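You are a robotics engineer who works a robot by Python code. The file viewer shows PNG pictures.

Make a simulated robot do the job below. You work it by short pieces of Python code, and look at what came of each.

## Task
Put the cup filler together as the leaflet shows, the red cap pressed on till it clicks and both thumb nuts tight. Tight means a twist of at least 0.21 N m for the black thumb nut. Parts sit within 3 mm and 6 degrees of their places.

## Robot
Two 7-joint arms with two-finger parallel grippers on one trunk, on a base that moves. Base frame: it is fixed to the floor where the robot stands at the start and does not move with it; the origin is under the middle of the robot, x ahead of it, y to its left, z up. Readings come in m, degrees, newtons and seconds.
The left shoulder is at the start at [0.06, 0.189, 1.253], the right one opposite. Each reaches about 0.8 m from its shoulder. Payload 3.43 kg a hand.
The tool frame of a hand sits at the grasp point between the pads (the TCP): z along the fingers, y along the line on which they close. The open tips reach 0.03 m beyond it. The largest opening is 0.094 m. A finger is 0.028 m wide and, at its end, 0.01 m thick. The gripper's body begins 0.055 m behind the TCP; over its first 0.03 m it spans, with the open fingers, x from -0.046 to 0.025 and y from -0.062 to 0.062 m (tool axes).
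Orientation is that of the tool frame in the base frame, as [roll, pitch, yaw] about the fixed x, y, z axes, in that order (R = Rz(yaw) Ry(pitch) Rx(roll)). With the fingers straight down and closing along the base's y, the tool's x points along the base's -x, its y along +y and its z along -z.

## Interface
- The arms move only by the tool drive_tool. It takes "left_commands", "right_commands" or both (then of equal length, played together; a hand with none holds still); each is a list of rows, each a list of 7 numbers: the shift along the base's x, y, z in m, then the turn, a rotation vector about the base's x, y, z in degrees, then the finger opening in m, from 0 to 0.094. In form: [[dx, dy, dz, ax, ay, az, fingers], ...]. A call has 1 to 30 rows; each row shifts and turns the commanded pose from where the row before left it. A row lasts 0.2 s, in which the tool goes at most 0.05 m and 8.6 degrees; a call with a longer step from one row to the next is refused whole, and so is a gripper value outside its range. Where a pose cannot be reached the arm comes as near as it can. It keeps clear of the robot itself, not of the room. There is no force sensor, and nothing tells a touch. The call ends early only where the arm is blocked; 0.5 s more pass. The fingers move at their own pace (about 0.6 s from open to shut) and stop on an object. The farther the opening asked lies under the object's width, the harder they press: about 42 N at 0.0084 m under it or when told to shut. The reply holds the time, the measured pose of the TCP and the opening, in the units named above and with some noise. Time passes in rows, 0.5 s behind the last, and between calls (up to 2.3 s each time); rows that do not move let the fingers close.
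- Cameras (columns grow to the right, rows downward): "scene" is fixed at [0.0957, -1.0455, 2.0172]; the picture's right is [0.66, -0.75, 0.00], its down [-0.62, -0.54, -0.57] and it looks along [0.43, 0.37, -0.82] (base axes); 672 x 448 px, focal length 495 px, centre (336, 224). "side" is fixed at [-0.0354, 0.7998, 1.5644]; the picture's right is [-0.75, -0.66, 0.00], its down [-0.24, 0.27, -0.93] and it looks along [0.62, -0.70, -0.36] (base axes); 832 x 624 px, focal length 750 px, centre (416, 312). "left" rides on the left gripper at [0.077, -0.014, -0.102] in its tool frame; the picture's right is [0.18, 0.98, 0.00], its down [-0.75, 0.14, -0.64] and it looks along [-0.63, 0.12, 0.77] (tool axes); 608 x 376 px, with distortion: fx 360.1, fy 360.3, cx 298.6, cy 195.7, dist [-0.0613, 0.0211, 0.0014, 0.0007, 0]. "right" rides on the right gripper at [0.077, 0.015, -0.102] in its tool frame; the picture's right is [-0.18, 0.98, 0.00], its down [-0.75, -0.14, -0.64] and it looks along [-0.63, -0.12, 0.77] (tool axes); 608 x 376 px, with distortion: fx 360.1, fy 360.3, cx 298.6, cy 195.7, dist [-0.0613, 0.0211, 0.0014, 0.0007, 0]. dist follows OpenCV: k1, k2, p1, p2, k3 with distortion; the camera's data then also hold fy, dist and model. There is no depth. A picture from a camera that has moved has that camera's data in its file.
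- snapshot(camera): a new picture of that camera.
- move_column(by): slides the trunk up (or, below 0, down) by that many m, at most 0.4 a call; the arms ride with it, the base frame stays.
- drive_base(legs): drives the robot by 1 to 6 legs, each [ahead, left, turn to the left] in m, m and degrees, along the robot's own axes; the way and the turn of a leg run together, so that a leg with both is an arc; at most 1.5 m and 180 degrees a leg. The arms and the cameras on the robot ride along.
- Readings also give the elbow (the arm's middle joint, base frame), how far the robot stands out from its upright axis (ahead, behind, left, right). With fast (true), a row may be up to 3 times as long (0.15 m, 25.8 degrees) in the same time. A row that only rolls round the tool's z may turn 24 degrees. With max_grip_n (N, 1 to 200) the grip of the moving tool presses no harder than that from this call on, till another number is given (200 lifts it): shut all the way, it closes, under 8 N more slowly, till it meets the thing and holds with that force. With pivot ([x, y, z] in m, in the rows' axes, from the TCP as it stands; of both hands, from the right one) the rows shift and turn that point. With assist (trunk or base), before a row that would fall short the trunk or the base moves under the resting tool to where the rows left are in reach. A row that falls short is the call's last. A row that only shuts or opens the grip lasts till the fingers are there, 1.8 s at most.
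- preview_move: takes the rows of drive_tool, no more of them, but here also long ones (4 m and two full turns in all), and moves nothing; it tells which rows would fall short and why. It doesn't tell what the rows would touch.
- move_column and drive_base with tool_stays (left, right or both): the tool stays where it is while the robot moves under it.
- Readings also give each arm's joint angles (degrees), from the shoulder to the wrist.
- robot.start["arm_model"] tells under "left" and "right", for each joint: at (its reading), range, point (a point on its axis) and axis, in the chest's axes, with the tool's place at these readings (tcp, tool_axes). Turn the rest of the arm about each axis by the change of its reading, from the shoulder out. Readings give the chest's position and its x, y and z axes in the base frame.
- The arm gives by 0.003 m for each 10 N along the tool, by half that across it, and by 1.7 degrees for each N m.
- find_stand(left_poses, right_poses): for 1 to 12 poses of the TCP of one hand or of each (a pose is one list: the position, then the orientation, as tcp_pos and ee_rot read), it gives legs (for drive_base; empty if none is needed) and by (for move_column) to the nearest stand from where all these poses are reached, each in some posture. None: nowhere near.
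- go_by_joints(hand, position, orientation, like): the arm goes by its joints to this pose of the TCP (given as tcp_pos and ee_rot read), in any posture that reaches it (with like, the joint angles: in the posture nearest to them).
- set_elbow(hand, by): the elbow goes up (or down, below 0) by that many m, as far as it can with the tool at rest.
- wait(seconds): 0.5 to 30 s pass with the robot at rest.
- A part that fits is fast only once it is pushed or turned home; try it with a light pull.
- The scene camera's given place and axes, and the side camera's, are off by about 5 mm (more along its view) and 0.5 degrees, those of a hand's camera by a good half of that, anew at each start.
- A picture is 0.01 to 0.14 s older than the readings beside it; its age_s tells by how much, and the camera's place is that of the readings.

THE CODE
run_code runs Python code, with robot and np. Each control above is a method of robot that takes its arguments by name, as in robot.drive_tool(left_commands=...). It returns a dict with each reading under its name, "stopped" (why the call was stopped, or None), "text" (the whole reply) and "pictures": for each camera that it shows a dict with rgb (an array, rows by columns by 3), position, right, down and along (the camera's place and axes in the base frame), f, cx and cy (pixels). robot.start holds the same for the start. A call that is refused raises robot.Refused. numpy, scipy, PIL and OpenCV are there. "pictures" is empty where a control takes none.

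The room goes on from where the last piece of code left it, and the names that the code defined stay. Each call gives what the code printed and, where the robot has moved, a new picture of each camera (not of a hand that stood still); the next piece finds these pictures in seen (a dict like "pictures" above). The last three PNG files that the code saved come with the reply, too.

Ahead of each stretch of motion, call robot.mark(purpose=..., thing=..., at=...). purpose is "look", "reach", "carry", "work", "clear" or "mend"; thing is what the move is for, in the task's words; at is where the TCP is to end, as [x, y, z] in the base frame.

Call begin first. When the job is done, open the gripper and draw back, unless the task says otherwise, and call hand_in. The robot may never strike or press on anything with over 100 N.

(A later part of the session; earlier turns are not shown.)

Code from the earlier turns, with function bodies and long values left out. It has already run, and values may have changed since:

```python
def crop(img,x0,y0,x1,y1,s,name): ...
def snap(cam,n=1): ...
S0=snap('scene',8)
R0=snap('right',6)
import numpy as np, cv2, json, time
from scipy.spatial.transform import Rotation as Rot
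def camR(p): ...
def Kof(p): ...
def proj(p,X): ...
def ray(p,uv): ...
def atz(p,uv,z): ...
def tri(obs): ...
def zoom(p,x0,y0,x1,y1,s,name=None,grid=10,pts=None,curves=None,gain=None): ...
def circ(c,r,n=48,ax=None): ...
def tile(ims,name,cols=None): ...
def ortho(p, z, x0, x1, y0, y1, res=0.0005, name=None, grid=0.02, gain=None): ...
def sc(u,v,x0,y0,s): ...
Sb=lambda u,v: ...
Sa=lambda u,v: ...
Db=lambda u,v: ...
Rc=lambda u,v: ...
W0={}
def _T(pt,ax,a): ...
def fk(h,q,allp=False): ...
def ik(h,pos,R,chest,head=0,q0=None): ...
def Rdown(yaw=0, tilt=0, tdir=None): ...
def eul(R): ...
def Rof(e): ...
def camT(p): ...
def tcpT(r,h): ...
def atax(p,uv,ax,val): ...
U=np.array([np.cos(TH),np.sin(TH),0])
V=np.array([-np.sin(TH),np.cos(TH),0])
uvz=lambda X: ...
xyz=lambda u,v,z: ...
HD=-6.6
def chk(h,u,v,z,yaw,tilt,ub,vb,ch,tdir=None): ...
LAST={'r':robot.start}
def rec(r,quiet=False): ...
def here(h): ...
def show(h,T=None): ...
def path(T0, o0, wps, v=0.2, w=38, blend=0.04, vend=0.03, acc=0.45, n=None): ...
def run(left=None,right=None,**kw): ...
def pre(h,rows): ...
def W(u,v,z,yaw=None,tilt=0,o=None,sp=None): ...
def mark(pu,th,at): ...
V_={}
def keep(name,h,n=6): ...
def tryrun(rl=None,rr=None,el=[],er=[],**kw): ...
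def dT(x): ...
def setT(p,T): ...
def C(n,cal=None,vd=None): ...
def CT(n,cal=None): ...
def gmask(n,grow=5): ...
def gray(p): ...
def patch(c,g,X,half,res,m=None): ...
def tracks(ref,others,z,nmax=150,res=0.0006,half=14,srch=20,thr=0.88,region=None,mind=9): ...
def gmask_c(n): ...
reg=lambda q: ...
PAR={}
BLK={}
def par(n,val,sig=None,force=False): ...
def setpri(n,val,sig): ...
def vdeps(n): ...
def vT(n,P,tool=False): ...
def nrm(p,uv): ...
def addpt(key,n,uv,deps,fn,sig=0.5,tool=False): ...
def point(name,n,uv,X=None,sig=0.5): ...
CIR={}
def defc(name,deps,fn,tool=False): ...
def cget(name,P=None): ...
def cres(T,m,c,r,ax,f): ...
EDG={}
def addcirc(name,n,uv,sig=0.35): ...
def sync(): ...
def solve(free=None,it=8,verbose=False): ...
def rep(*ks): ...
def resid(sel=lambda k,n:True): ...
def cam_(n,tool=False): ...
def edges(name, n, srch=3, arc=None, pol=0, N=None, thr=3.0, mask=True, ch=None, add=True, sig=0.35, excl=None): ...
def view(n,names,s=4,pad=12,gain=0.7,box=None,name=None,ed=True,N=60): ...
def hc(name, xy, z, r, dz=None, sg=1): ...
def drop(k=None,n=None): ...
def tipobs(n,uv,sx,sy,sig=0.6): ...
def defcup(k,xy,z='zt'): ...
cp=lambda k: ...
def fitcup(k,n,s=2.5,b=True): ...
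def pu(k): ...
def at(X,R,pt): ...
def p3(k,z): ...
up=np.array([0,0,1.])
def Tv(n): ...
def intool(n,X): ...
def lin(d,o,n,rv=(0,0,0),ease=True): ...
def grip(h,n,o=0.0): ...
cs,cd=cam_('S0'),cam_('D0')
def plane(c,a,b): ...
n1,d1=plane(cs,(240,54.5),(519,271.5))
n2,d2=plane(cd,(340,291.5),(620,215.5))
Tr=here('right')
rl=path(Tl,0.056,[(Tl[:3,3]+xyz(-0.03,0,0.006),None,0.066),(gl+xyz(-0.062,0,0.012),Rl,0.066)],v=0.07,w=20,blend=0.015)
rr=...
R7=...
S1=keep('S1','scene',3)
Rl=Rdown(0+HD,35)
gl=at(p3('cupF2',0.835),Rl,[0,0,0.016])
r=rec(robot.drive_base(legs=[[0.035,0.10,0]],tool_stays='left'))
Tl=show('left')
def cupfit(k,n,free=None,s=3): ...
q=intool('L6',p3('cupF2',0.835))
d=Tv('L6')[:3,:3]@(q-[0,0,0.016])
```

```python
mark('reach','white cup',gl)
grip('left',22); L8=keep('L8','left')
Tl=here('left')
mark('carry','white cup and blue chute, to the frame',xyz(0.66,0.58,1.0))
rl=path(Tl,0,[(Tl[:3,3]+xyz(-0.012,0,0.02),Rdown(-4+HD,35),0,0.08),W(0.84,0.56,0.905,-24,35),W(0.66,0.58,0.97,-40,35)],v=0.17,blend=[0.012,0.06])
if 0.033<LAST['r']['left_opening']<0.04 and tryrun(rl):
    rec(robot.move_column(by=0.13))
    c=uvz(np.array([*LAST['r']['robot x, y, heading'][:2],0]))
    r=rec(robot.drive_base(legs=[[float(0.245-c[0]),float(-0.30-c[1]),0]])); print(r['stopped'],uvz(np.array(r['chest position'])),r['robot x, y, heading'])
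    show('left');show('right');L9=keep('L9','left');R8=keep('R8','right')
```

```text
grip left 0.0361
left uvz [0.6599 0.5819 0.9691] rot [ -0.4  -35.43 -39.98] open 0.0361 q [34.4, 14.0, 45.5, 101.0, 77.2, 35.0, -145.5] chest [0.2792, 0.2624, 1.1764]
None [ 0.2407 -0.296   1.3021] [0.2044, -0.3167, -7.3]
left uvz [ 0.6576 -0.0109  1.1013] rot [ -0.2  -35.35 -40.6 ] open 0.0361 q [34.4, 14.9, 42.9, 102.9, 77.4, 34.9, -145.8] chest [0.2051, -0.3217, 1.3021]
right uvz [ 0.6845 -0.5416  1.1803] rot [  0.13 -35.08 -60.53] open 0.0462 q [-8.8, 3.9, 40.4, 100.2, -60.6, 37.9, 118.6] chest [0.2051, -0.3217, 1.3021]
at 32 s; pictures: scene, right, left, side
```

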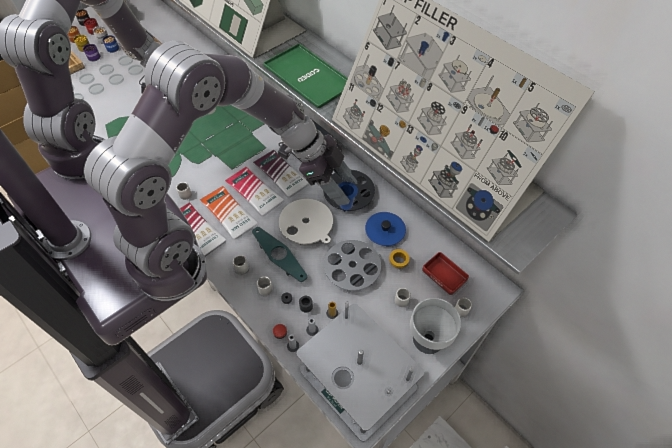

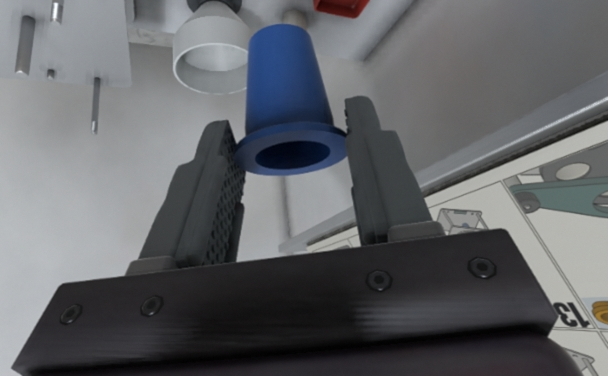

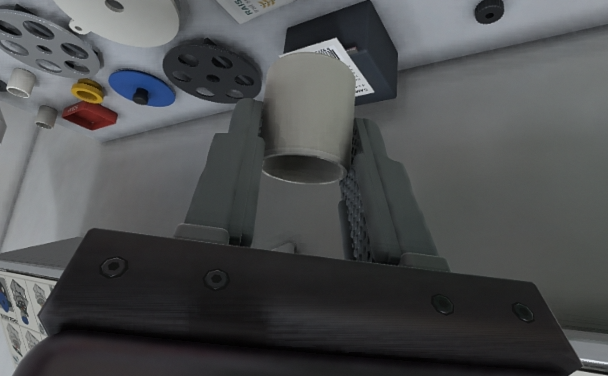

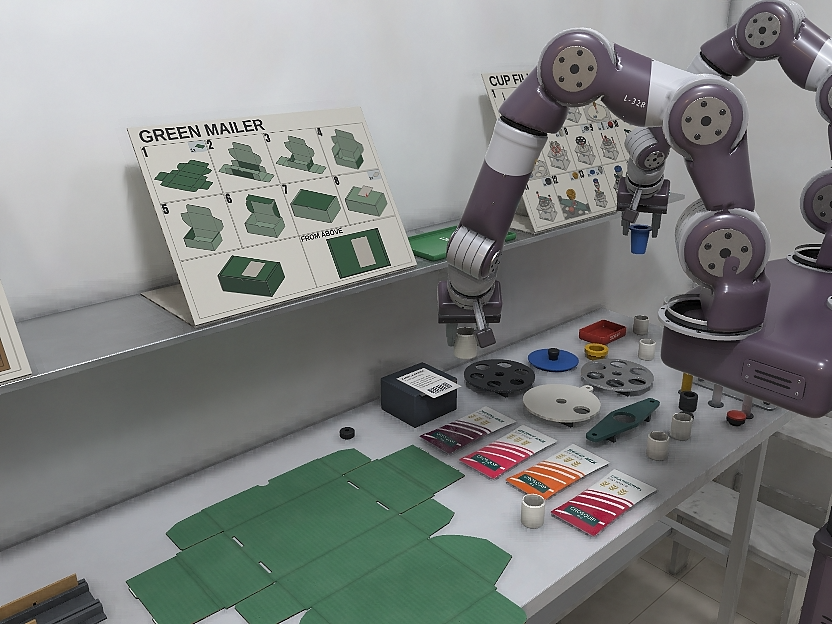

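```python
mark('carry','blue chute into the frame outlet',xyz(0.455,-0.783,0.96))
Rr=Rdown(-82+HD,35); cpt=np.array([-0.0013,0,0.0213])
rr=path(here('right'),0,[(at(xyz(0.56,-0.59,1.08),Rdown(-74+HD,35),cpt),Rdown(-74+HD,35),0),(at(xyz(0.492,-0.655,1.03),Rr,cpt),Rr,0)],v=0.18,blend=0.05)
if tryrun(None,rr,[],[[*xyz(-0.035,-0.14,-0.02),0,0,0,0],[0,0,-0.07,0,0,0,0]]):
    R9=keep('R9','right')
```

```text
right uvz [ 0.4907 -0.6377  1.0466] rot [ -0.23 -34.9  -81.99] open 0.0462 q [12.1, -13.9, 81.3, 106.9, -102.6, 33.3, 170.0] chest [0.2046, -0.3168, 1.2981]
at 35 s; pictures: scene, right, left, side
```

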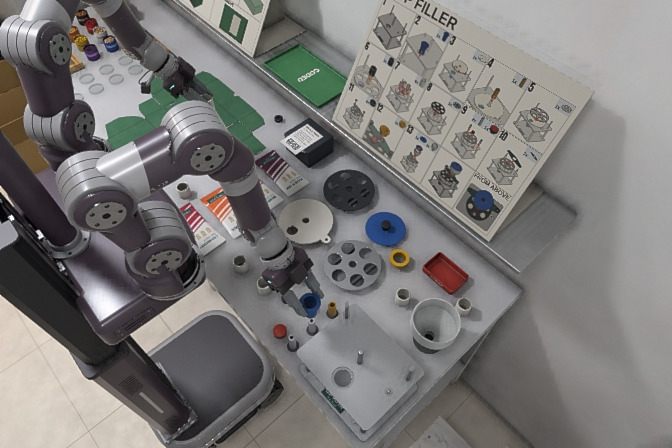

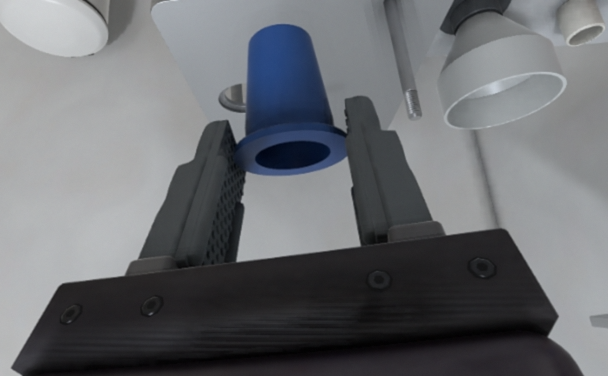

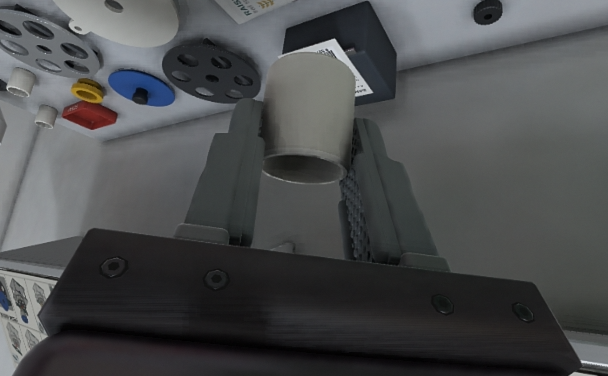

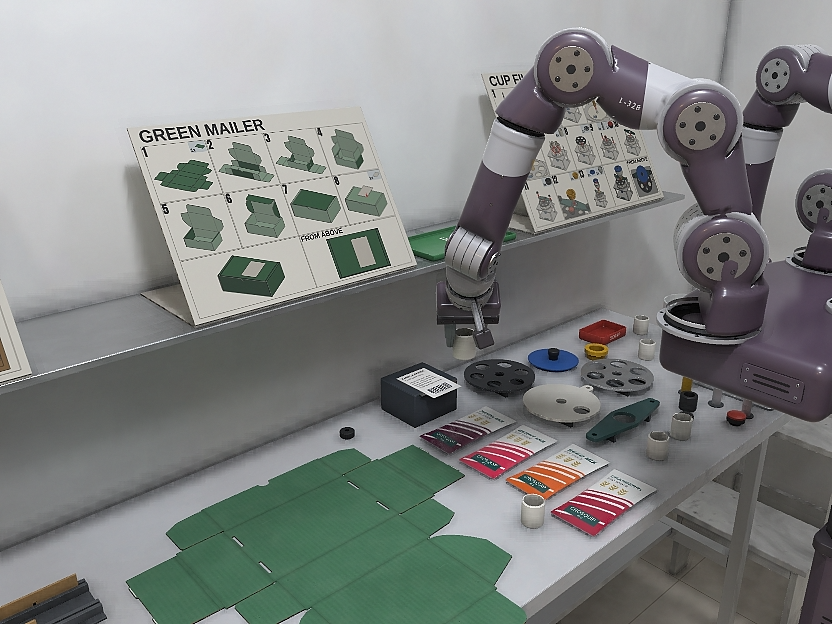

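```python
a=zoom(R9,200,60,270,130,8,None,gain='auto');b=zoom(R9,370,0,440,130,4,None,gain='auto')
c=zoom(R8,0,0,140,140,4,None,gain='auto');d=zoom(R7,30,140,170,280,4,None,gain='auto')
e=zoom(R0,10,180,110,310,4,None,gain='auto');f=zoom(S0,320,340,420,400,5,None,gain='auto')
tile([a,b,c,d,e,f],'a.png',3)
for k,o in {'shb':[('S0',Sa(598,615)),('D0',Db(1128,248))],'hole':[('S0',Sa(497,705)),('R0',Rc(272,405))],'pin':[('S0',Sa(770,790)),('R0',Rc(122,521))],'postLb':[('S0',Sa(518,345)),('D0',Db(950,266))],'postRb':[('S0',Sa(887,718)),('D0',Db(1122,178)),('R0',Rc(172,598))]}.items():
    X,e=tri([(cam_(n),uv) for n,uv in o]);W0[k]=X;print(k,uvz(X),e)
for k in('p.sht','p.postLt','p.postRt'):print(k,uvz(PAR[k]))
```

```text
shb [ 0.5113 -0.7969  0.9179] [[-0.0, 0.0], [-0.0, -0.0]]
hole [ 0.4596 -0.7961  0.916 ] [[-0.1, 0.4], [0.2, 0.2]]
pin [ 0.5115 -0.8866  0.923 ] [[0.0, -0.1], [-0.1, -0.1]]
postLb [ 0.5632 -0.697   0.9194] [[-0.0, 0.0], [-0.0, -0.0]]
postRb [ 0.5634 -0.8965  0.9192] [[-0.1, -0.3], [-0.7, -0.4], [-0.5, -0.6]]
p.sht [ 0.5123 -0.7949  0.9819]
p.postLt [ 0.5646 -0.6947  0.9991]
p.postRt [ 0.5634 -0.894   0.9977]
at 35 s; pictures: a.png
```

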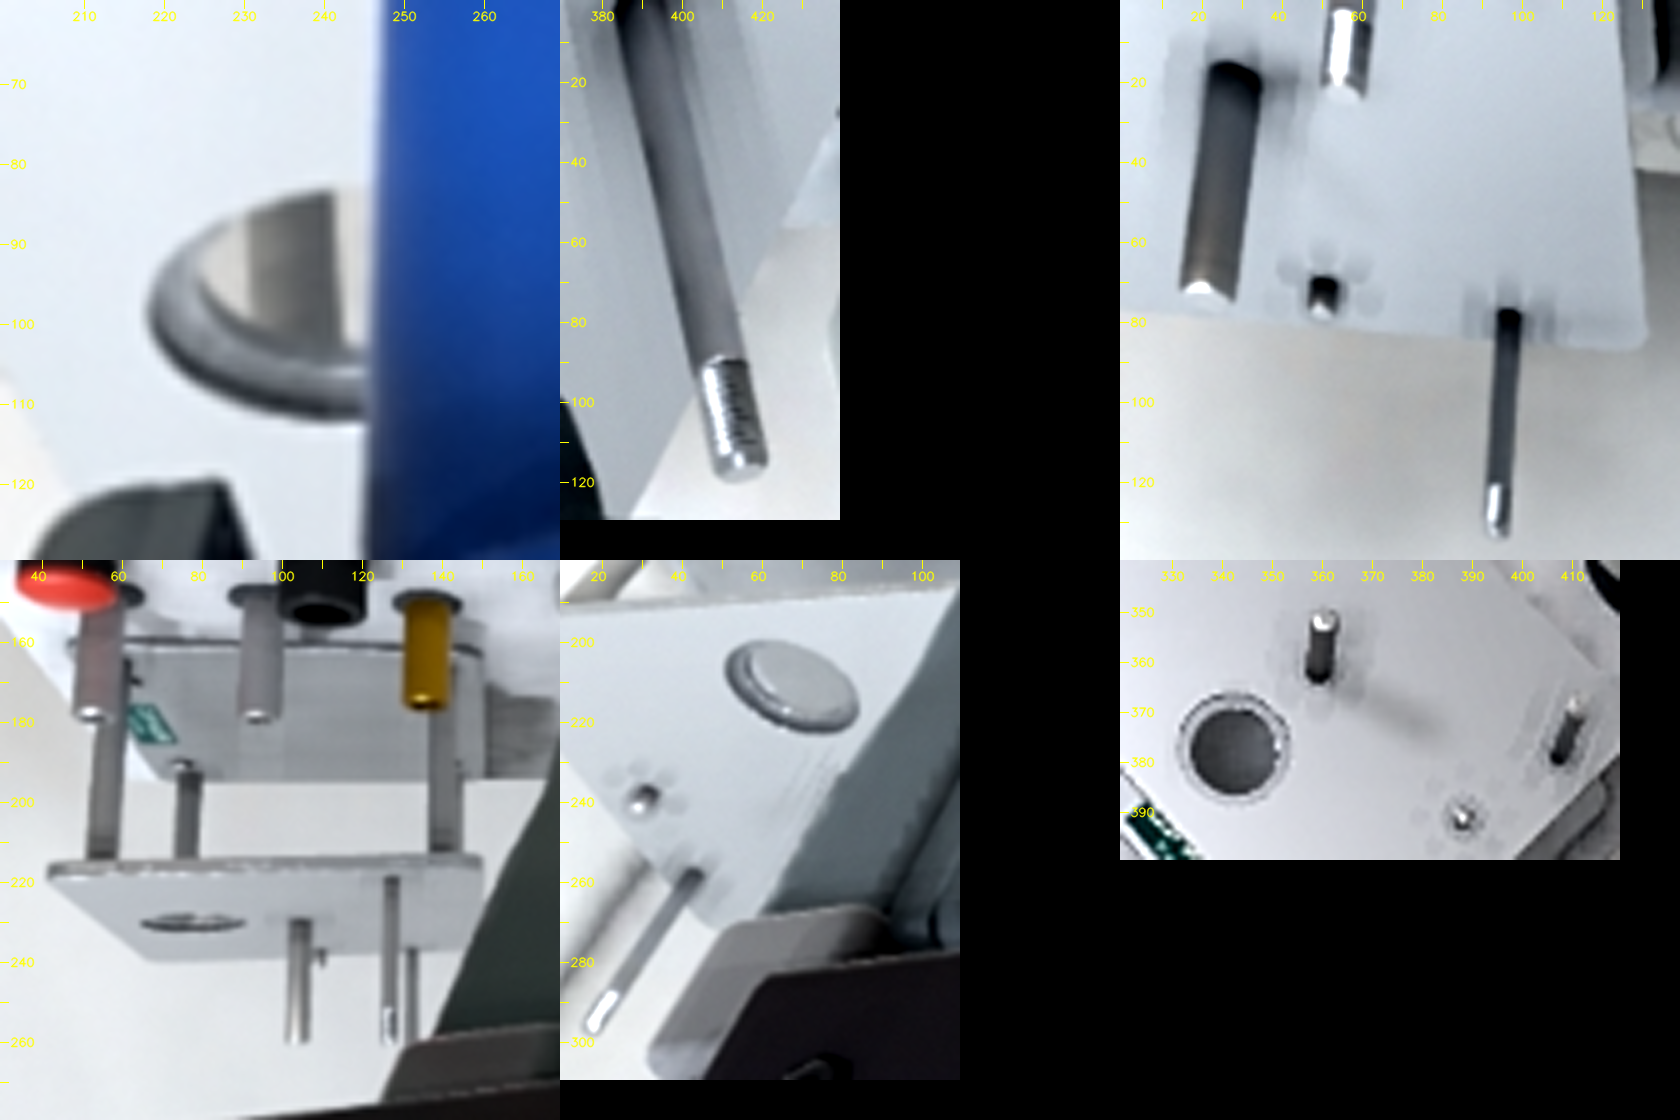

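```python
cy=r'''
CYL={}
def defcyl(name,deps,fn,tool=False): CYL[name]=(list(deps),fn,tool)  # fn->(base point, axis, r)
def vcyl(name,xy,r): defcyl(name,[xy,r],lambda P:(np.r_[P[xy][:2],0],np.array([0,0,1.]),P[r][0]))
def cylpts(name,n,z0,z1,N=20):
    deps,fn,tool=CYL[name];c,a,r=fn(PAR);p=cam_(n,tool);o=p['position']-c;o=o-a*(o@a);D=np.linalg.norm(o);e=o/D;g=np.cross(a,e)
    zs=np.linspace(z0,z1,N)[:,None];out=[]
    for s in(-1,1): out.append(proj(p,c+zs*a+r*(r/D*e+s*np.sqrt(1-(r/D)**2)*g)))
    return out,proj(p,c+zs*a)
def cyledges(name,n,z0,z1,srch=2.5,pol=0,sides=(0,1),thr=3,ch=None,sig=0.35,mask=True,excl=None):
    deps,fn,tool=CYL[name];L,mid=cylpts(name,n,z0,z1,2);N=int(np.clip(np.linalg.norm(mid[1]-mid[0])/2,5,30));L,mid=cylpts(name,n,z0,z1,N)
    img=V_[n]['rgbf'].astype(np.float32);m=gmask_c(n) if mask else np.ones(img.shape[:2],np.uint8);s=np.arange(-srch-1.5,srch+1.51,0.25);out=[];sg=[]
    for j in sides:
        uv=L[j];d=uv[-1]-uv[0];d/=np.linalg.norm(d);b=np.array([d[1],-d[0]]);b*=np.sign((L[j][0]-L[1-j][0])@b)
        for a in uv:
            if not(4<a[0]<img.shape[1]-4 and 3<a[1]<img.shape[0]-3) or not m[int(a[1]),int(a[0])] or (excl is not None and excl(a)): continue
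            q=(a+s[None,:,None]*b+np.array([-1,0,1.])[:,None,None]*d*0.8).astype(np.float32)
            pr=cv2.remap(img,q[...,0],q[...,1],cv2.INTER_CUBIC).mean(0);pr=cv2.GaussianBlur(pr[:,None,:],(1,0),sigmaX=0,sigmaY=1.5)[:,0,:]
            G=np.gradient(pr,0.25,axis=0);G=(G@np.asarray(ch,float)) if ch is not None else (G.mean(1) if pol else np.linalg.norm(G,axis=1)/1.73);G=G*pol if pol else np.abs(G)
            k=6+np.argmax(G[6:-6])
            if G[k]<thr or G[k]<G[k-1] or G[k]<G[k+1]: continue
            out.append(a+b*(s[k]+0.125*(G[k-1]-G[k+1])/(G[k-1]-2*G[k]+G[k+1]-1e-9)));sg.append(2*j-1)
    if len(out)<3: BLK.pop((name,n),None);EDG.pop((name,n),None);return
    out=np.array(out);sg=np.array(sg);mm=np.c_[nrm(V_[n],out),np.ones(len(out))];f=V_[n]['f'];ss=sig*max(1,np.sqrt(len(out)/4));EDG[(name,n)]=out
    def res(P):
        c,a,r=fn(P);T=vT(n,P,tool);v=mm@T[:3,:3].T;o=T[:3,3]-c;w=np.cross(v,a);wn=np.linalg.norm(w,axis=1);dist=(w@o)/wn
        op=o-a*(o@a);t=np.linalg.norm(op)/wn
        return (dist*sg-r)/t*f/ss
    BLK[(name,n)]=((['cal.'+V_[n]['h']] if tool else vdeps(n))+deps,res,ss)
def view2(n,circs=(),cyls=(),s=4,pad=12,gain=0.7,box=None,name=None):
    cu=[];pt=[]
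    for k in circs:
        c,r,ax=cget(k);cu.append(proj(cam_(n,CIR[k][2]),circ(c,r,int(np.clip(r*3000,16,140)),ax)));pt+=list(EDG.get((k,n),[]))
    for k,z0,z1 in cyls: cu+=cylpts(k,n,z0,z1,14)[0];pt+=list(EDG.get((k,n),[]))
    A=np.vstack(cu);b=box or (A[:,0].min()-pad,A[:,1].min()-pad,A[:,0].max()+pad,A[:,1].max()+pad)
    return zoom(V_[n],*b,s,name,grid=10 if s>=4 else 20,curves=[A]+([np.array(pt)] if pt else []),gain=gain)
def pu(k): return np.round(uvz(np.r_[PAR[k][:2],0])[:2],4)
'''
open('cy.py','w').write(cy);exec(cy)
par('zd',0.919,0.003);par('out',W0['hole'][:2],0.01);par('out.r',0.0245,0.002);par('sh',W0['shb'][:2],0.01);par('sh.r',0.006,0.002);par('pL',W0['postLb'][:2],0.01);par('pR',W0['postRb'][:2],0.01);par('post.r',0.004,0.001)
par('pin',W0['pin'][:2],0.01);par('pin.r',0.0035,0.001);par('sh.h',0.063,0.005);par('post.h',0.08,0.005);par('pin.h',0.008,0.004)
hc('out.t','out','zd','out.r');hc('sh.b','sh','zd','sh.r');hc('pL.b','pL','zd','post.r');hc('pR.b','pR','zd','post.r');hc('pin.b','pin','zd','pin.r')
hc('sh.t','sh',['zd','sh.h'],'sh.r');hc('pL.t','pL',['zd','post.h'],'post.r');hc('pR.t','pR',['zd','post.h'],'post.r');hc('pin.t','pin',['zd','pin.h'],'pin.r')
vcyl('sh.c','sh','sh.r');vcyl('pL.c','pL','post.r');vcyl('pR.c','pR','post.r');vcyl('pin.c','pin','pin.r')
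for k in('vd.R8','vd.L9'): par(k,np.zeros(6),[0.003]*3+[0.004]*3,force=True)
FR=dict(circs=['out.t','sh.b','pL.b','pR.b','pin.b','sh.t','pL.t','pR.t'],cyls=[('sh.c',0.922,0.978),('pL.c',0.922,0.995),('pR.c',0.922,0.995)])
tile([view2('R9',['out.t'],box=(200,60,270,130),s=6),view2('R9',**FR,box=(360,0,440,130),s=4),view2('R8',**FR,box=(0,0,130,140),s=4),view2('R7',**FR,box=(50,200,150,270),s=5),view2('R0',**FR,box=(10,180,110,310),s=4),view2('R1',**FR,box=(0,130,90,260),s=4)],'a.png',3)
```

```text
at 35 s; pictures: a.png
```

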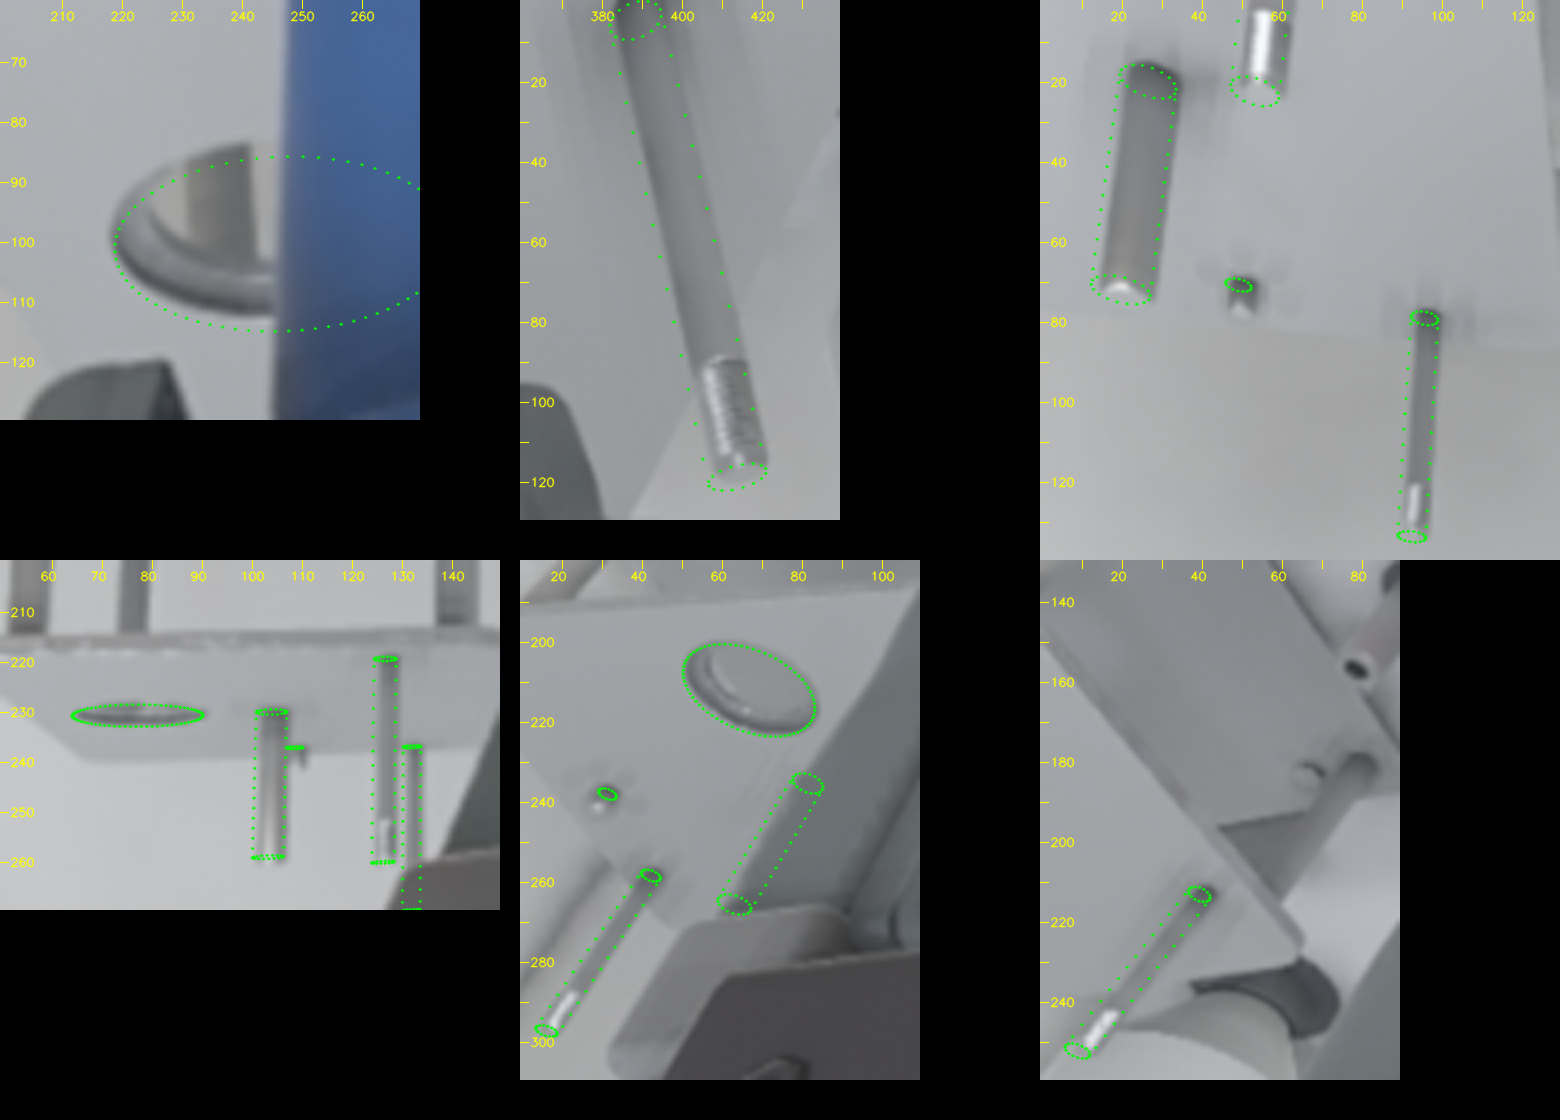

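```python
def hax(P,k):
    return HAX0[k]@Rot.from_rotvec(np.r_[P[k][3:5],0]).as_matrix()
HAX0={}
def held(k,n,X,Rw=np.eye(3),sp=0.003,sa=0.08):
    # part frame (origin X, axes Rw in the world at view n) -> parameters in the tool frame
    T=Tv(n);HAX0[k]=T[:3,:3].T@Rw;par(k,np.r_[intool(n,X),0,0],[sp]*3+[sa]*2,force=True)
def hcirc(name,k,r,z=(),xy=(0,0),zoff=0.0):
    zs=[z] if isinstance(z,str) else list(z)
    def fn(P):
        A=hax(P,k);return P[k][:3]+A@np.array([xy[0],xy[1],zoff+sum((-P[a[1:]][0] if a[0]=='-' else P[a][0]) for a in zs)]),P[r][0],A
    defc(name,[k,r]+[a.lstrip('-') for a in zs],fn,tool=True)
def hcyl(name,k,r): defcyl(name,[k,r],lambda P:(P[k][:3],hax(P,k)[:,2],P[r][0]),tool=True)
def hworld(k,n,pt=(0,0,0)):
    T=Tv(n);A=T[:3,:3]@hax(PAR,k);return T[:3,:3]@PAR[k][:3]+T[:3,3]+A@np.asarray(pt,float),A
def tiltdeg(A): return np.round(np.degrees([A[:,2]@U,A[:,2]@V]),2)
held('Hch','R5',p3('ch',PAR['zt'][0]+PAR['ch.h'][0]));hcirc('Hch.ti','Hch','ch.ri');hcirc('Hch.to','Hch','ch.ro');hcirc('Hch.b','Hch','ch.rb','-ch.h')
for it in range(3):
    s=3 if it<2 else 1.5
    edges('out.t','R9',s,pol=1,excl=lambda a:a[0]>243);edges('out.t','R0',2,pol=1);edges('out.t','R7',1.5,pol=1,sig=0.6);edges('out.t','S0',1,sig=0.8,pol=1)
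    cyledges('pL.c','R9',0.925,0.98,s,pol=1)
    for n in('R8','R7','D0'):
        cyledges('sh.c',n,0.925,0.975,2,pol=1,sig=0.5)
    for n in('R7','D0'): cyledges('pL.c',n,0.925,0.98,1.5,pol=1,sig=0.5)
    for n in('R8','R0','D0','R1'): cyledges('pR.c',n,0.925,0.98,1.5,pol=1,sig=0.5)
    edges('sh.b','R8',2,arc=(0,70),pol=1);edges('pR.b','R8',2,arc=(0,80),pol=1,N=32)
    edges('Hch.ti','R9',s,pol=1,mask=False);edges('Hch.to','R9',s,arc=(180,60),ch=[1,0,-1],pol=1,mask=False);edges('Hch.b','R9',s,arc=(0,70),ch=[1,0,-1],pol=1)
    solve(it=4)
rep('zd','zt','out.r','sh.r','post.r','vd.R9','vd.R8','vd.R7','cal.right','Hch')
print([(k,pu(k)) for k in('out','sh','pL','pR','pin')]);print(resid(lambda k,n:n in('R7','R8','R9')))
X,A=hworld('Hch','R9');print(uvz(X),tiltdeg(A))
```

```text
zd [917.13] +- [0.67]
zt [800.32] +- [0.47]
out.r [25.05] +- [0.2]
sh.r [5.83] +- [0.19]
post.r [3.89] +- [0.1]
vd.R9 [-0.13  0.05 -0.12  0.11 -0.4  -0.08] +- [0.35 0.35 0.39 1.15 1.14 1.19]
vd.R8 [ 0.71 -0.23 -0.27  0.03  1.69 -0.5 ] +- [1.69 2.09 2.5  3.28 3.2  3.54]
vd.R7 [ 0.18 -0.07  0.09 -0.2   0.95  1.04] +- [0.39 0.39 0.39 0.98 1.03 1.  ]
cal.right [ 2.58 -0.35 -1.44 -6.85  2.29  4.2 ] +- [0.15 0.32 0.46 0.94 0.85 0.72]
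Hch [-2.82  0.05 19.69  4.25  1.81] +- [0.32 0.14 0.51 2.98 2.87]
[('out', array([ 0.4598, -0.7955])), ('sh', array([ 0.512 , -0.7959])), ('pL', array([ 0.564 , -0.6964])), ('pR', array([ 0.5639, -0.8958])), ('pin', array([ 0.5115, -0.8866]))]
{('out.t', 'R9'): (39, 0.15), ('out.t', 'R7'): (30, 0.27), ('pL.c', 'R9'): (60, 0.16), ('sh.c', 'R8'): (40, 0.09), ('sh.c', 'R7'): (22, 0.1), ('pL.c', 'R7'): (18, 0.15), ('pR.c', 'R8'): (36, 0.16), ('sh.b', 'R8'): (7, 0.12), ('pR.b', 'R8'): (15, 0.18), ('Hch.ti', 'R9'): (117, 0.07), ('Hch.to', 'R9'): (53, 0.13), ('Hch.b', 'R9'): (35, 0.09)}
[ 0.4927 -0.6511  1.0322] [ 0.45 -0.56]
at 35 s; pictures: none, as the robot has not moved
```

```python
ZD=PAR['zd'][0]
T=Tv('R9'); X,A=hworld('Hch','R9')
d1=p3('out',ZD+0.078)-X; d2=p3('out',ZD+0.0205)-X
rr=path(T,0,[(T[:3,3]+d1,None,0,0.14),(T[:3,3]+d2,None,0,0.05)],blend=0.018,vend=0.015)
if tryrun(None,rr):
    R10=keep('R10','right');S2=keep('S2','scene',3)
    X,A=hworld('Hch','R10');print(uvz(X),uvz(p3('out',ZD)))
    view2('R10',['out.t','sh.b','Hch.to','Hch.ti'],[('sh.c',0.92,0.975)],box=(170,0,450,220),s=4,name='a.png')
```

```text
right uvz [ 0.4573 -0.7843  0.9532] rot [ -0.16 -34.74 -81.93] open 0.0461 q [51.5, 9.4, 93.2, 71.4, -145.0, 29.7, 173.7] chest [0.2064, -0.3176, 1.299]
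[ 0.4592 -0.7977  0.9387] [ 0.4598 -0.7955  0.9171]
at 38 s; pictures: scene, right, side, a.png
```

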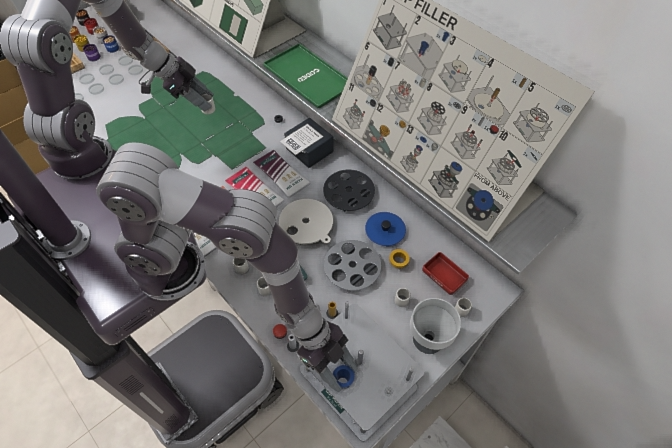

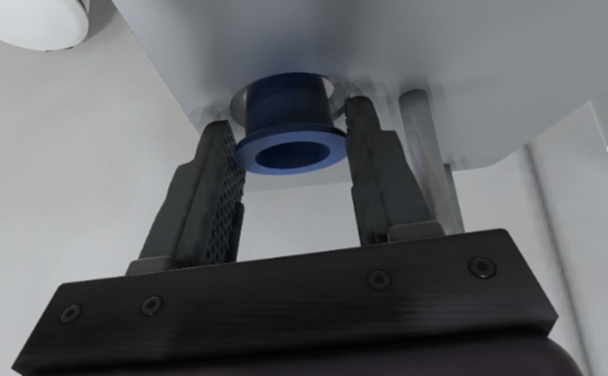

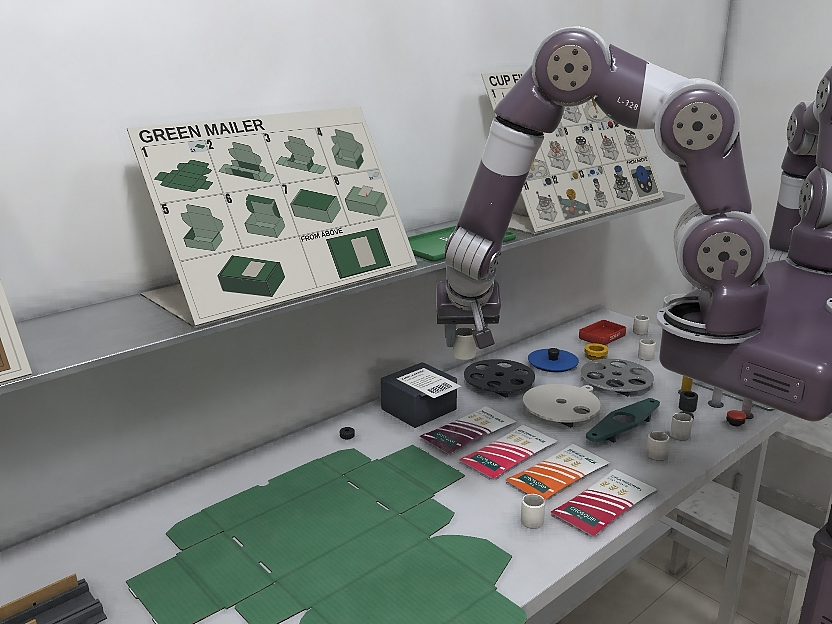

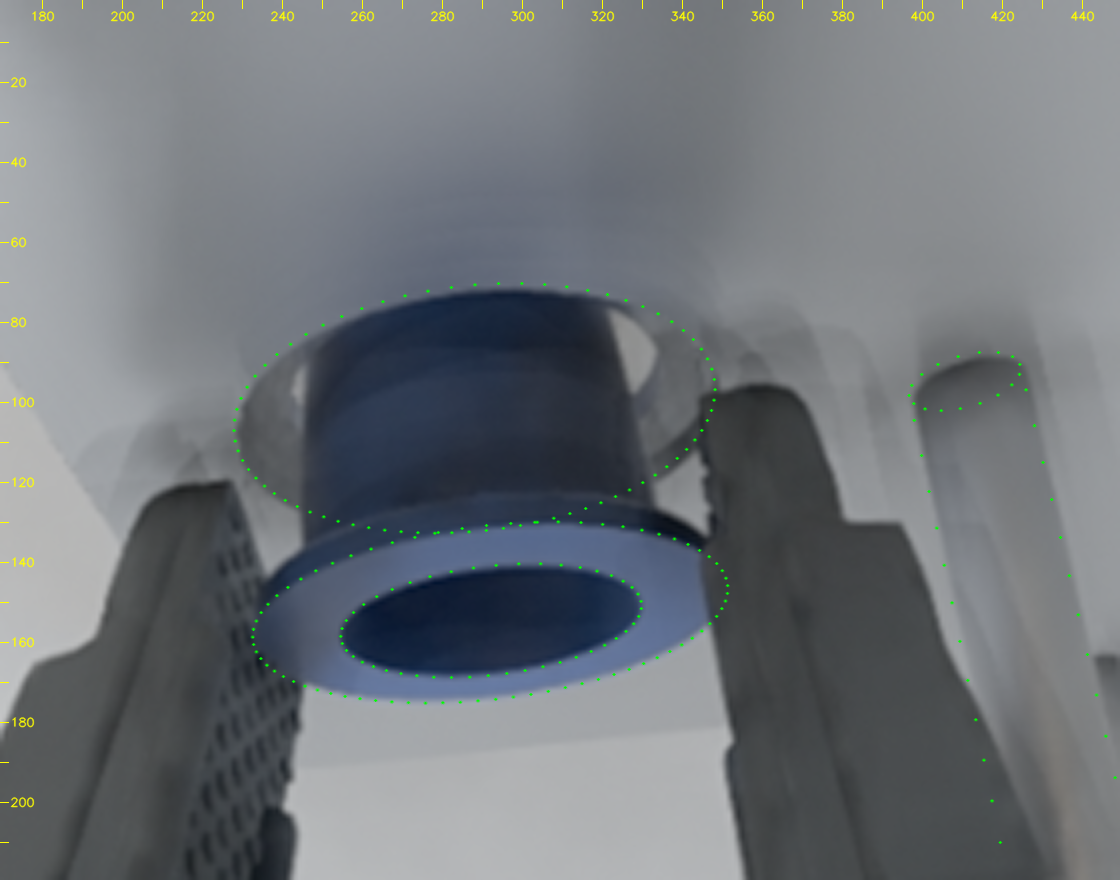

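```python
for it in range(2):
    edges('out.t','R10',3,arc=[(0,30),(-85,22),(85,18)],mask=False);edges('sh.b','R10',3,arc=(0,70),pol=1);cyledges('sh.c','R10',0.922,0.945,3,sides=(0,1),thr=2)
    solve(it=3)
rep('vd.R10','zd');print(resid(lambda k,n:n=='R10'))
X,A=hworld('Hch','R10');d=p3('out',PAR['zd'][0]+0.0195)-X;print(uvz(X),uvz(d))
if np.linalg.norm(d)<0.004:
    run(right=lin(d,0,2)+[[0,0,0,0,0,0,0]]); show('right')
    mark('clear','blue chute',here('right')[:3,3])
    run(right=[[0,0,0,0,0,0,0.053]]); R11=keep('R11','right')
```

```text
vd.R10 [ 0.23 -0.12  0.14  0.02  0.01  0.02] +- [0.3  0.3  0.37 1.18 1.19 1.19]
zd [917.55] +- [0.55]
{('out.t', 'R10'): (55, 0.86), ('sh.b', 'R10'): (15, 0.08), ('sh.c', 'R10'): (49, 0.14)}
[ 0.459  -0.7976  0.9384] [ 0.0009  0.0021 -0.0014]
right uvz [ 0.4579 -0.7822  0.9514] rot [ -0.13 -34.88 -82.07] open 0.0461 q [50.9, 8.9, 94.1, 71.1, -144.3, 30.0, 173.6] chest [0.2062, -0.3177, 1.299]
at 40 s; pictures: scene, right, side
```

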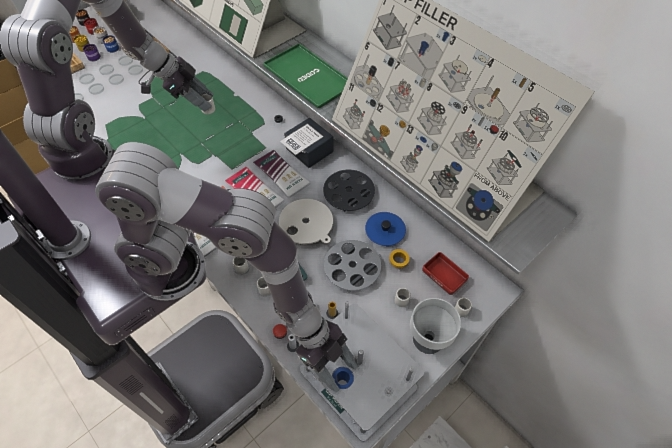

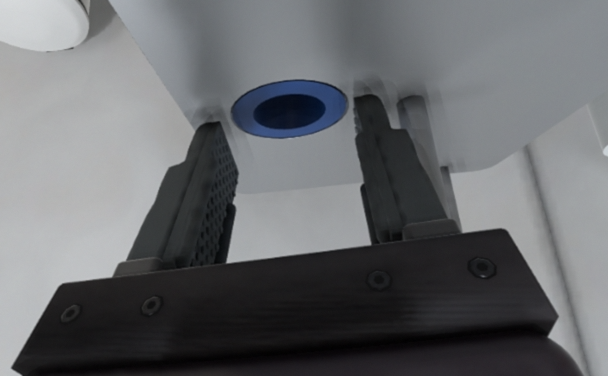

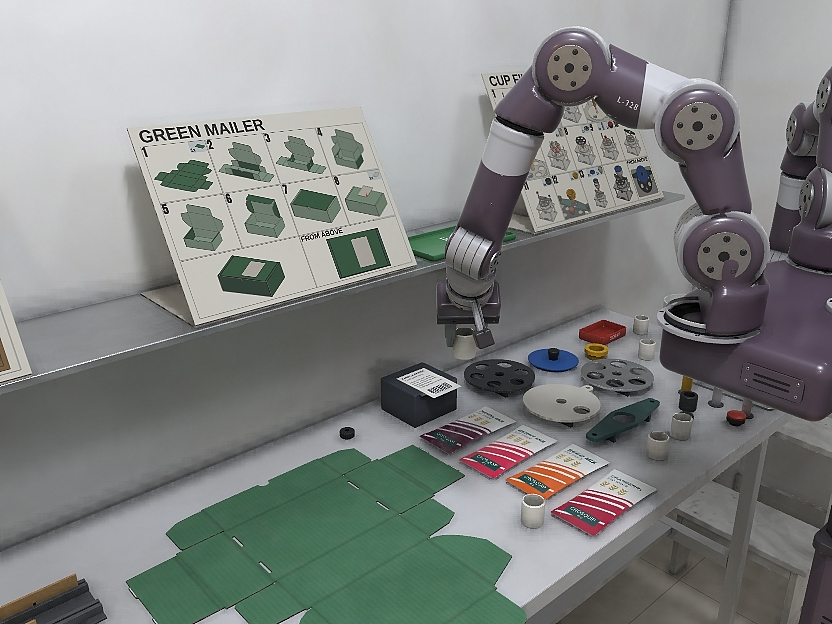

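```python
par('w',PAR['p.wC'][:2],0.01);par('w.o',PAR['p.wH'][:2],0.01);par('w.t',PAR['p.wT'][:2],0.01);par('w.z',0.820,0.004);par('w.R',0.080,0.003);par('w.rc',0.0105,0.002);par('w.ro',0.016,0.002);par('w.rt',0.004,0.002);par('w.th',0.005,0.003)
hc('w.rim','w','w.z','w.R');hc('w.c','w','w.z','w.rc');hc('w.out','w.o','w.z','w.ro');hc('w.tab','w.t','w.z','w.rt')
WC=['w.rim','w.c','w.out','w.tab']
for it in range(2):
    for n in('R1','R2','R7','S0','D0','L0'):
        sg=0.35 if n[0] in 'RL' else 0.7
        ex=(lambda a:a[0]>240) if n=='R7' else None
        edges('w.rim',n,2.5-it,arc=(180,100),pol=-1,sig=sg,excl=ex,thr=8)
        for k in('w.c','w.out','w.tab'): edges(k,n,2.5-it,pol=1,arc=(0,100) if k!='w.tab' else None,sig=sg,excl=ex,thr=8)
    solve(it=3)
rep('w.z','w.R','w.rc','w.ro','w.rt');print([(k,pu(k)) for k in('w','w.o','w.t')]);print(resid(lambda k,n:k[:2]=='w.'))
tile([view2('R1',WC,s=6),view2('D0',WC,s=6),view2('L9',WC,s=4,box=(30,0,200,70)),view2('R7',WC,s=6,box=(165,45,260,135))],'a.png',2)
```

```text
w.z [821.27] +- [0.51]
w.R [79.92] +- [0.18]
w.rc [10.65] +- [0.16]
w.ro [16.47] +- [0.15]
w.rt [4.16] +- [0.19]
[('w', array([ 0.7173, -0.3607])), ('w.o', array([ 0.6651, -0.3606])), ('w.t', array([ 0.7169, -0.4517]))]
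{('w.rim', 'R1'): (67, 0.15), ('w.c', 'R1'): (10, 0.14), ('w.out', 'R1'): (15, 0.1), ('w.tab', 'R1'): (16, 0.16), ('w.rim', 'R2'): (23, 0.14), ('w.c', 'R2'): (10, 0.1), ('w.out', 'R2'): (18, 0.09), ('w.tab', 'R2'): (16, 0.17), ('w.rim', 'R7'): (32, 0.1), ('w.c', 'R7'): (8, 0.13), ('w.out', 'R7'): (20, 0.08), ('w.rim', 'S0'): (47, 0.1), ('w.c', 'S0'): (9, 0.21), ('w.out', 'S0'): (10, 0.12), ('w.tab', 'S0'): (16, 0.2), ('w.rim', 'D0'): (61, 0.2), ('w.c', 'D0'): (9, 0.13), ('w.out', 'D0'): (13, 0.15), ('w.tab', 'D0'): (16, 0.09), ('w.rim', 'L0'): (13, 0.1), ('w.c', 'L0'): (9, 0.14), ('w.out', 'L0'): (15, 0.16)}
at 40 s; pictures: a.png
```

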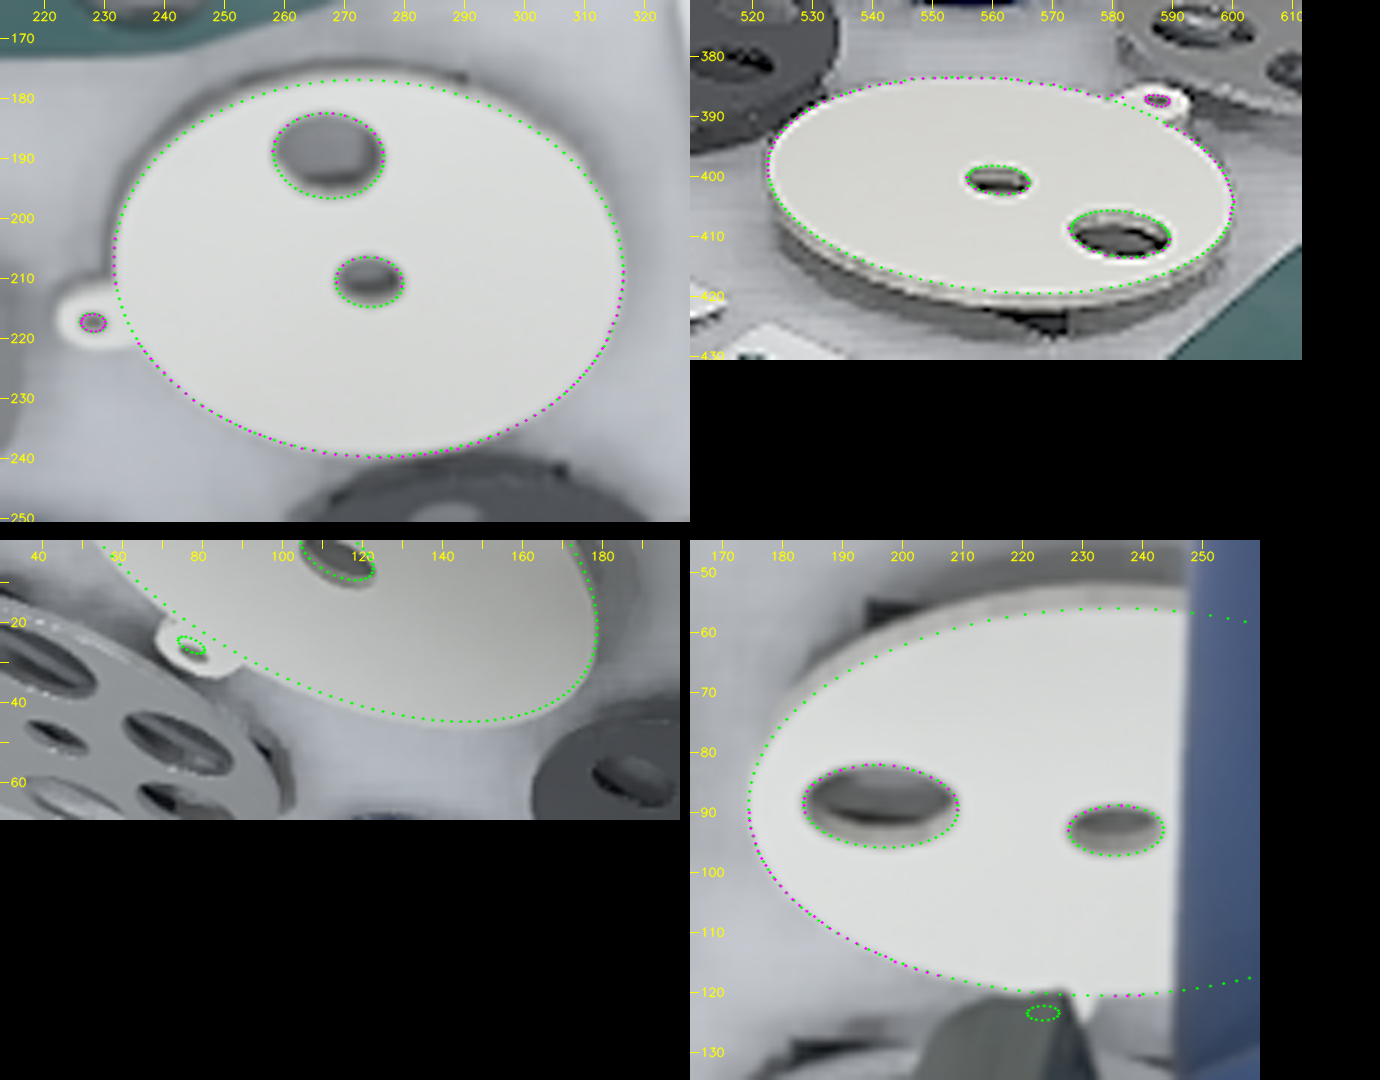

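```python
T=here('right')
wc=p3('w',PAR['w.z'][0]); wo=p3('w.o',PAR['w.z'][0]); e=(wo-wc)/np.linalg.norm(wo-wc)
yaw=np.degrees(np.arctan2(-e@V,-e@U))-90; print(yaw)
Rw=Rdown(yaw+HD,0); g=wc+e*0.0704+up*(0.03-0.008)
mark('reach','white plate',g)
rr=path(T,0.053,[(T[:3,3]-T[:3,2]*0.05,None,0.053,0.12),W(0.50,-0.68,1.05,-76,26,0.053),W(0.61,-0.50,1.0,-80,8,0.027),(g+up*0.06,Rw,0.027),(g+up*0.022,Rw,0.027,0.08)],v=0.2,blend=[0.02,0.06,0.08,0.03])
print(len(rr))
if tryrun(None,rr):
    R12=keep('R12','right')
```

```text
-90.14278000654812
18
right uvz [ 0.6479 -0.3592  0.8647] rot [  0.02  -0.33 -90.01] open 0.0273 q [-20.2, 73.9, 6.4, 95.3, -3.2, 4.4, 112.4] chest [0.2074, -0.3157, 1.3015]
at 45 s; pictures: scene, right, side
```

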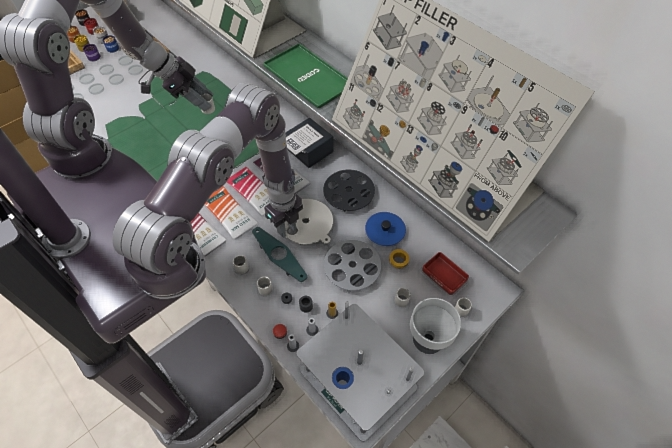

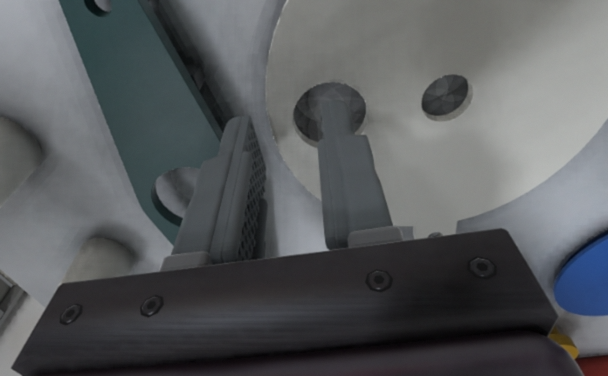

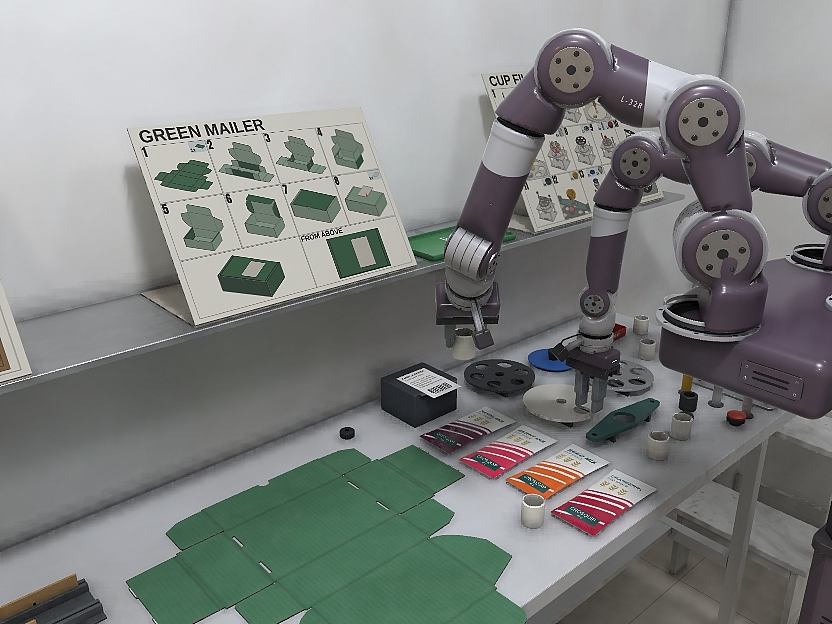

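```python
r=rec(robot.move_column(by=-0.10,tool_stays='right')); show('right'); R13=keep('R13','right')
hc('w.rimb','w',['w.z','w.nth'],'w.R');par('w.nth',-0.006,0.002);hc('w.cb','w',['w.z','w.nth'],'w.rc');hc('w.outb','w.o',['w.z','w.nth'],'w.ro')
def fitw(n,s=3):
    edges('w.rim',n,s,arc=(180,115),pol=-1,thr=5)
    for k in('w.c','w.out'): edges(k,n,s,pol=1,arc=(0,95),thr=5)
    edges('w.cb',n,s,pol=1,arc=(180,55),thr=3)
for it in range(2):
    for n in('R12','R13'): fitw(n,3-it*1.5)
    solve(it=3)
rep('w.z','w.nth','w.R','w.rc','w.ro','vd.R12','vd.R13','cal.right');print(resid(lambda k,n:n in('R12','R13')))
print(intool('R13',p3('w.o',PAR['w.z'][0])),intool('R13',p3('w',PAR['w.z'][0])))
view2('R13',WC+['w.cb'],box=(200,40,500,260),s=4,name='a.png')
```

```text
right uvz [ 0.6463 -0.3597  0.8657] rot [  0.01  -0.38 -89.99] open 0.0273 q [-20.2, 55.3, 9.2, 105.4, -1.4, 9.9, 110.7] chest [0.207, -0.3156, 1.2052]
w.z [821.18] +- [0.42]
w.nth [-4.68] +- [0.24]
w.R [79.84] +- [0.15]
w.rc [10.9] +- [0.07]
w.ro [16.61] +- [0.08]
vd.R12 [-0.16 -0.34 -0.05  0.37  0.13  0.23] +- [0.23 0.23 0.27 1.04 1.11 1.1 ]
vd.R13 [ 0.13  0.77 -0.34 -0.48  0.34 -0.28] +- [0.23 0.23 0.28 1.07 1.11 1.1 ]
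cal.right [ 2.57 -0.09 -2.   -5.91  2.41  3.49] +- [0.13 0.28 0.36 0.74 0.73 0.65]
{('w.rim', 'R12'): (44, 0.34), ('w.c', 'R12'): (36, 0.51), ('w.out', 'R12'): (59, 0.43), ('w.cb', 'R12'): (21, 0.08), ('w.rim', 'R13'): (29, 0.1), ('w.c', 'R13'): (35, 0.33), ('w.out', 'R13'): (58, 0.39), ('w.cb', 'R13'): (21, 0.05)}
[-0.0007  0.0179  0.0449] [-0.0008  0.0697  0.0449]
at 47 s; pictures: scene, left, side, a.png
```

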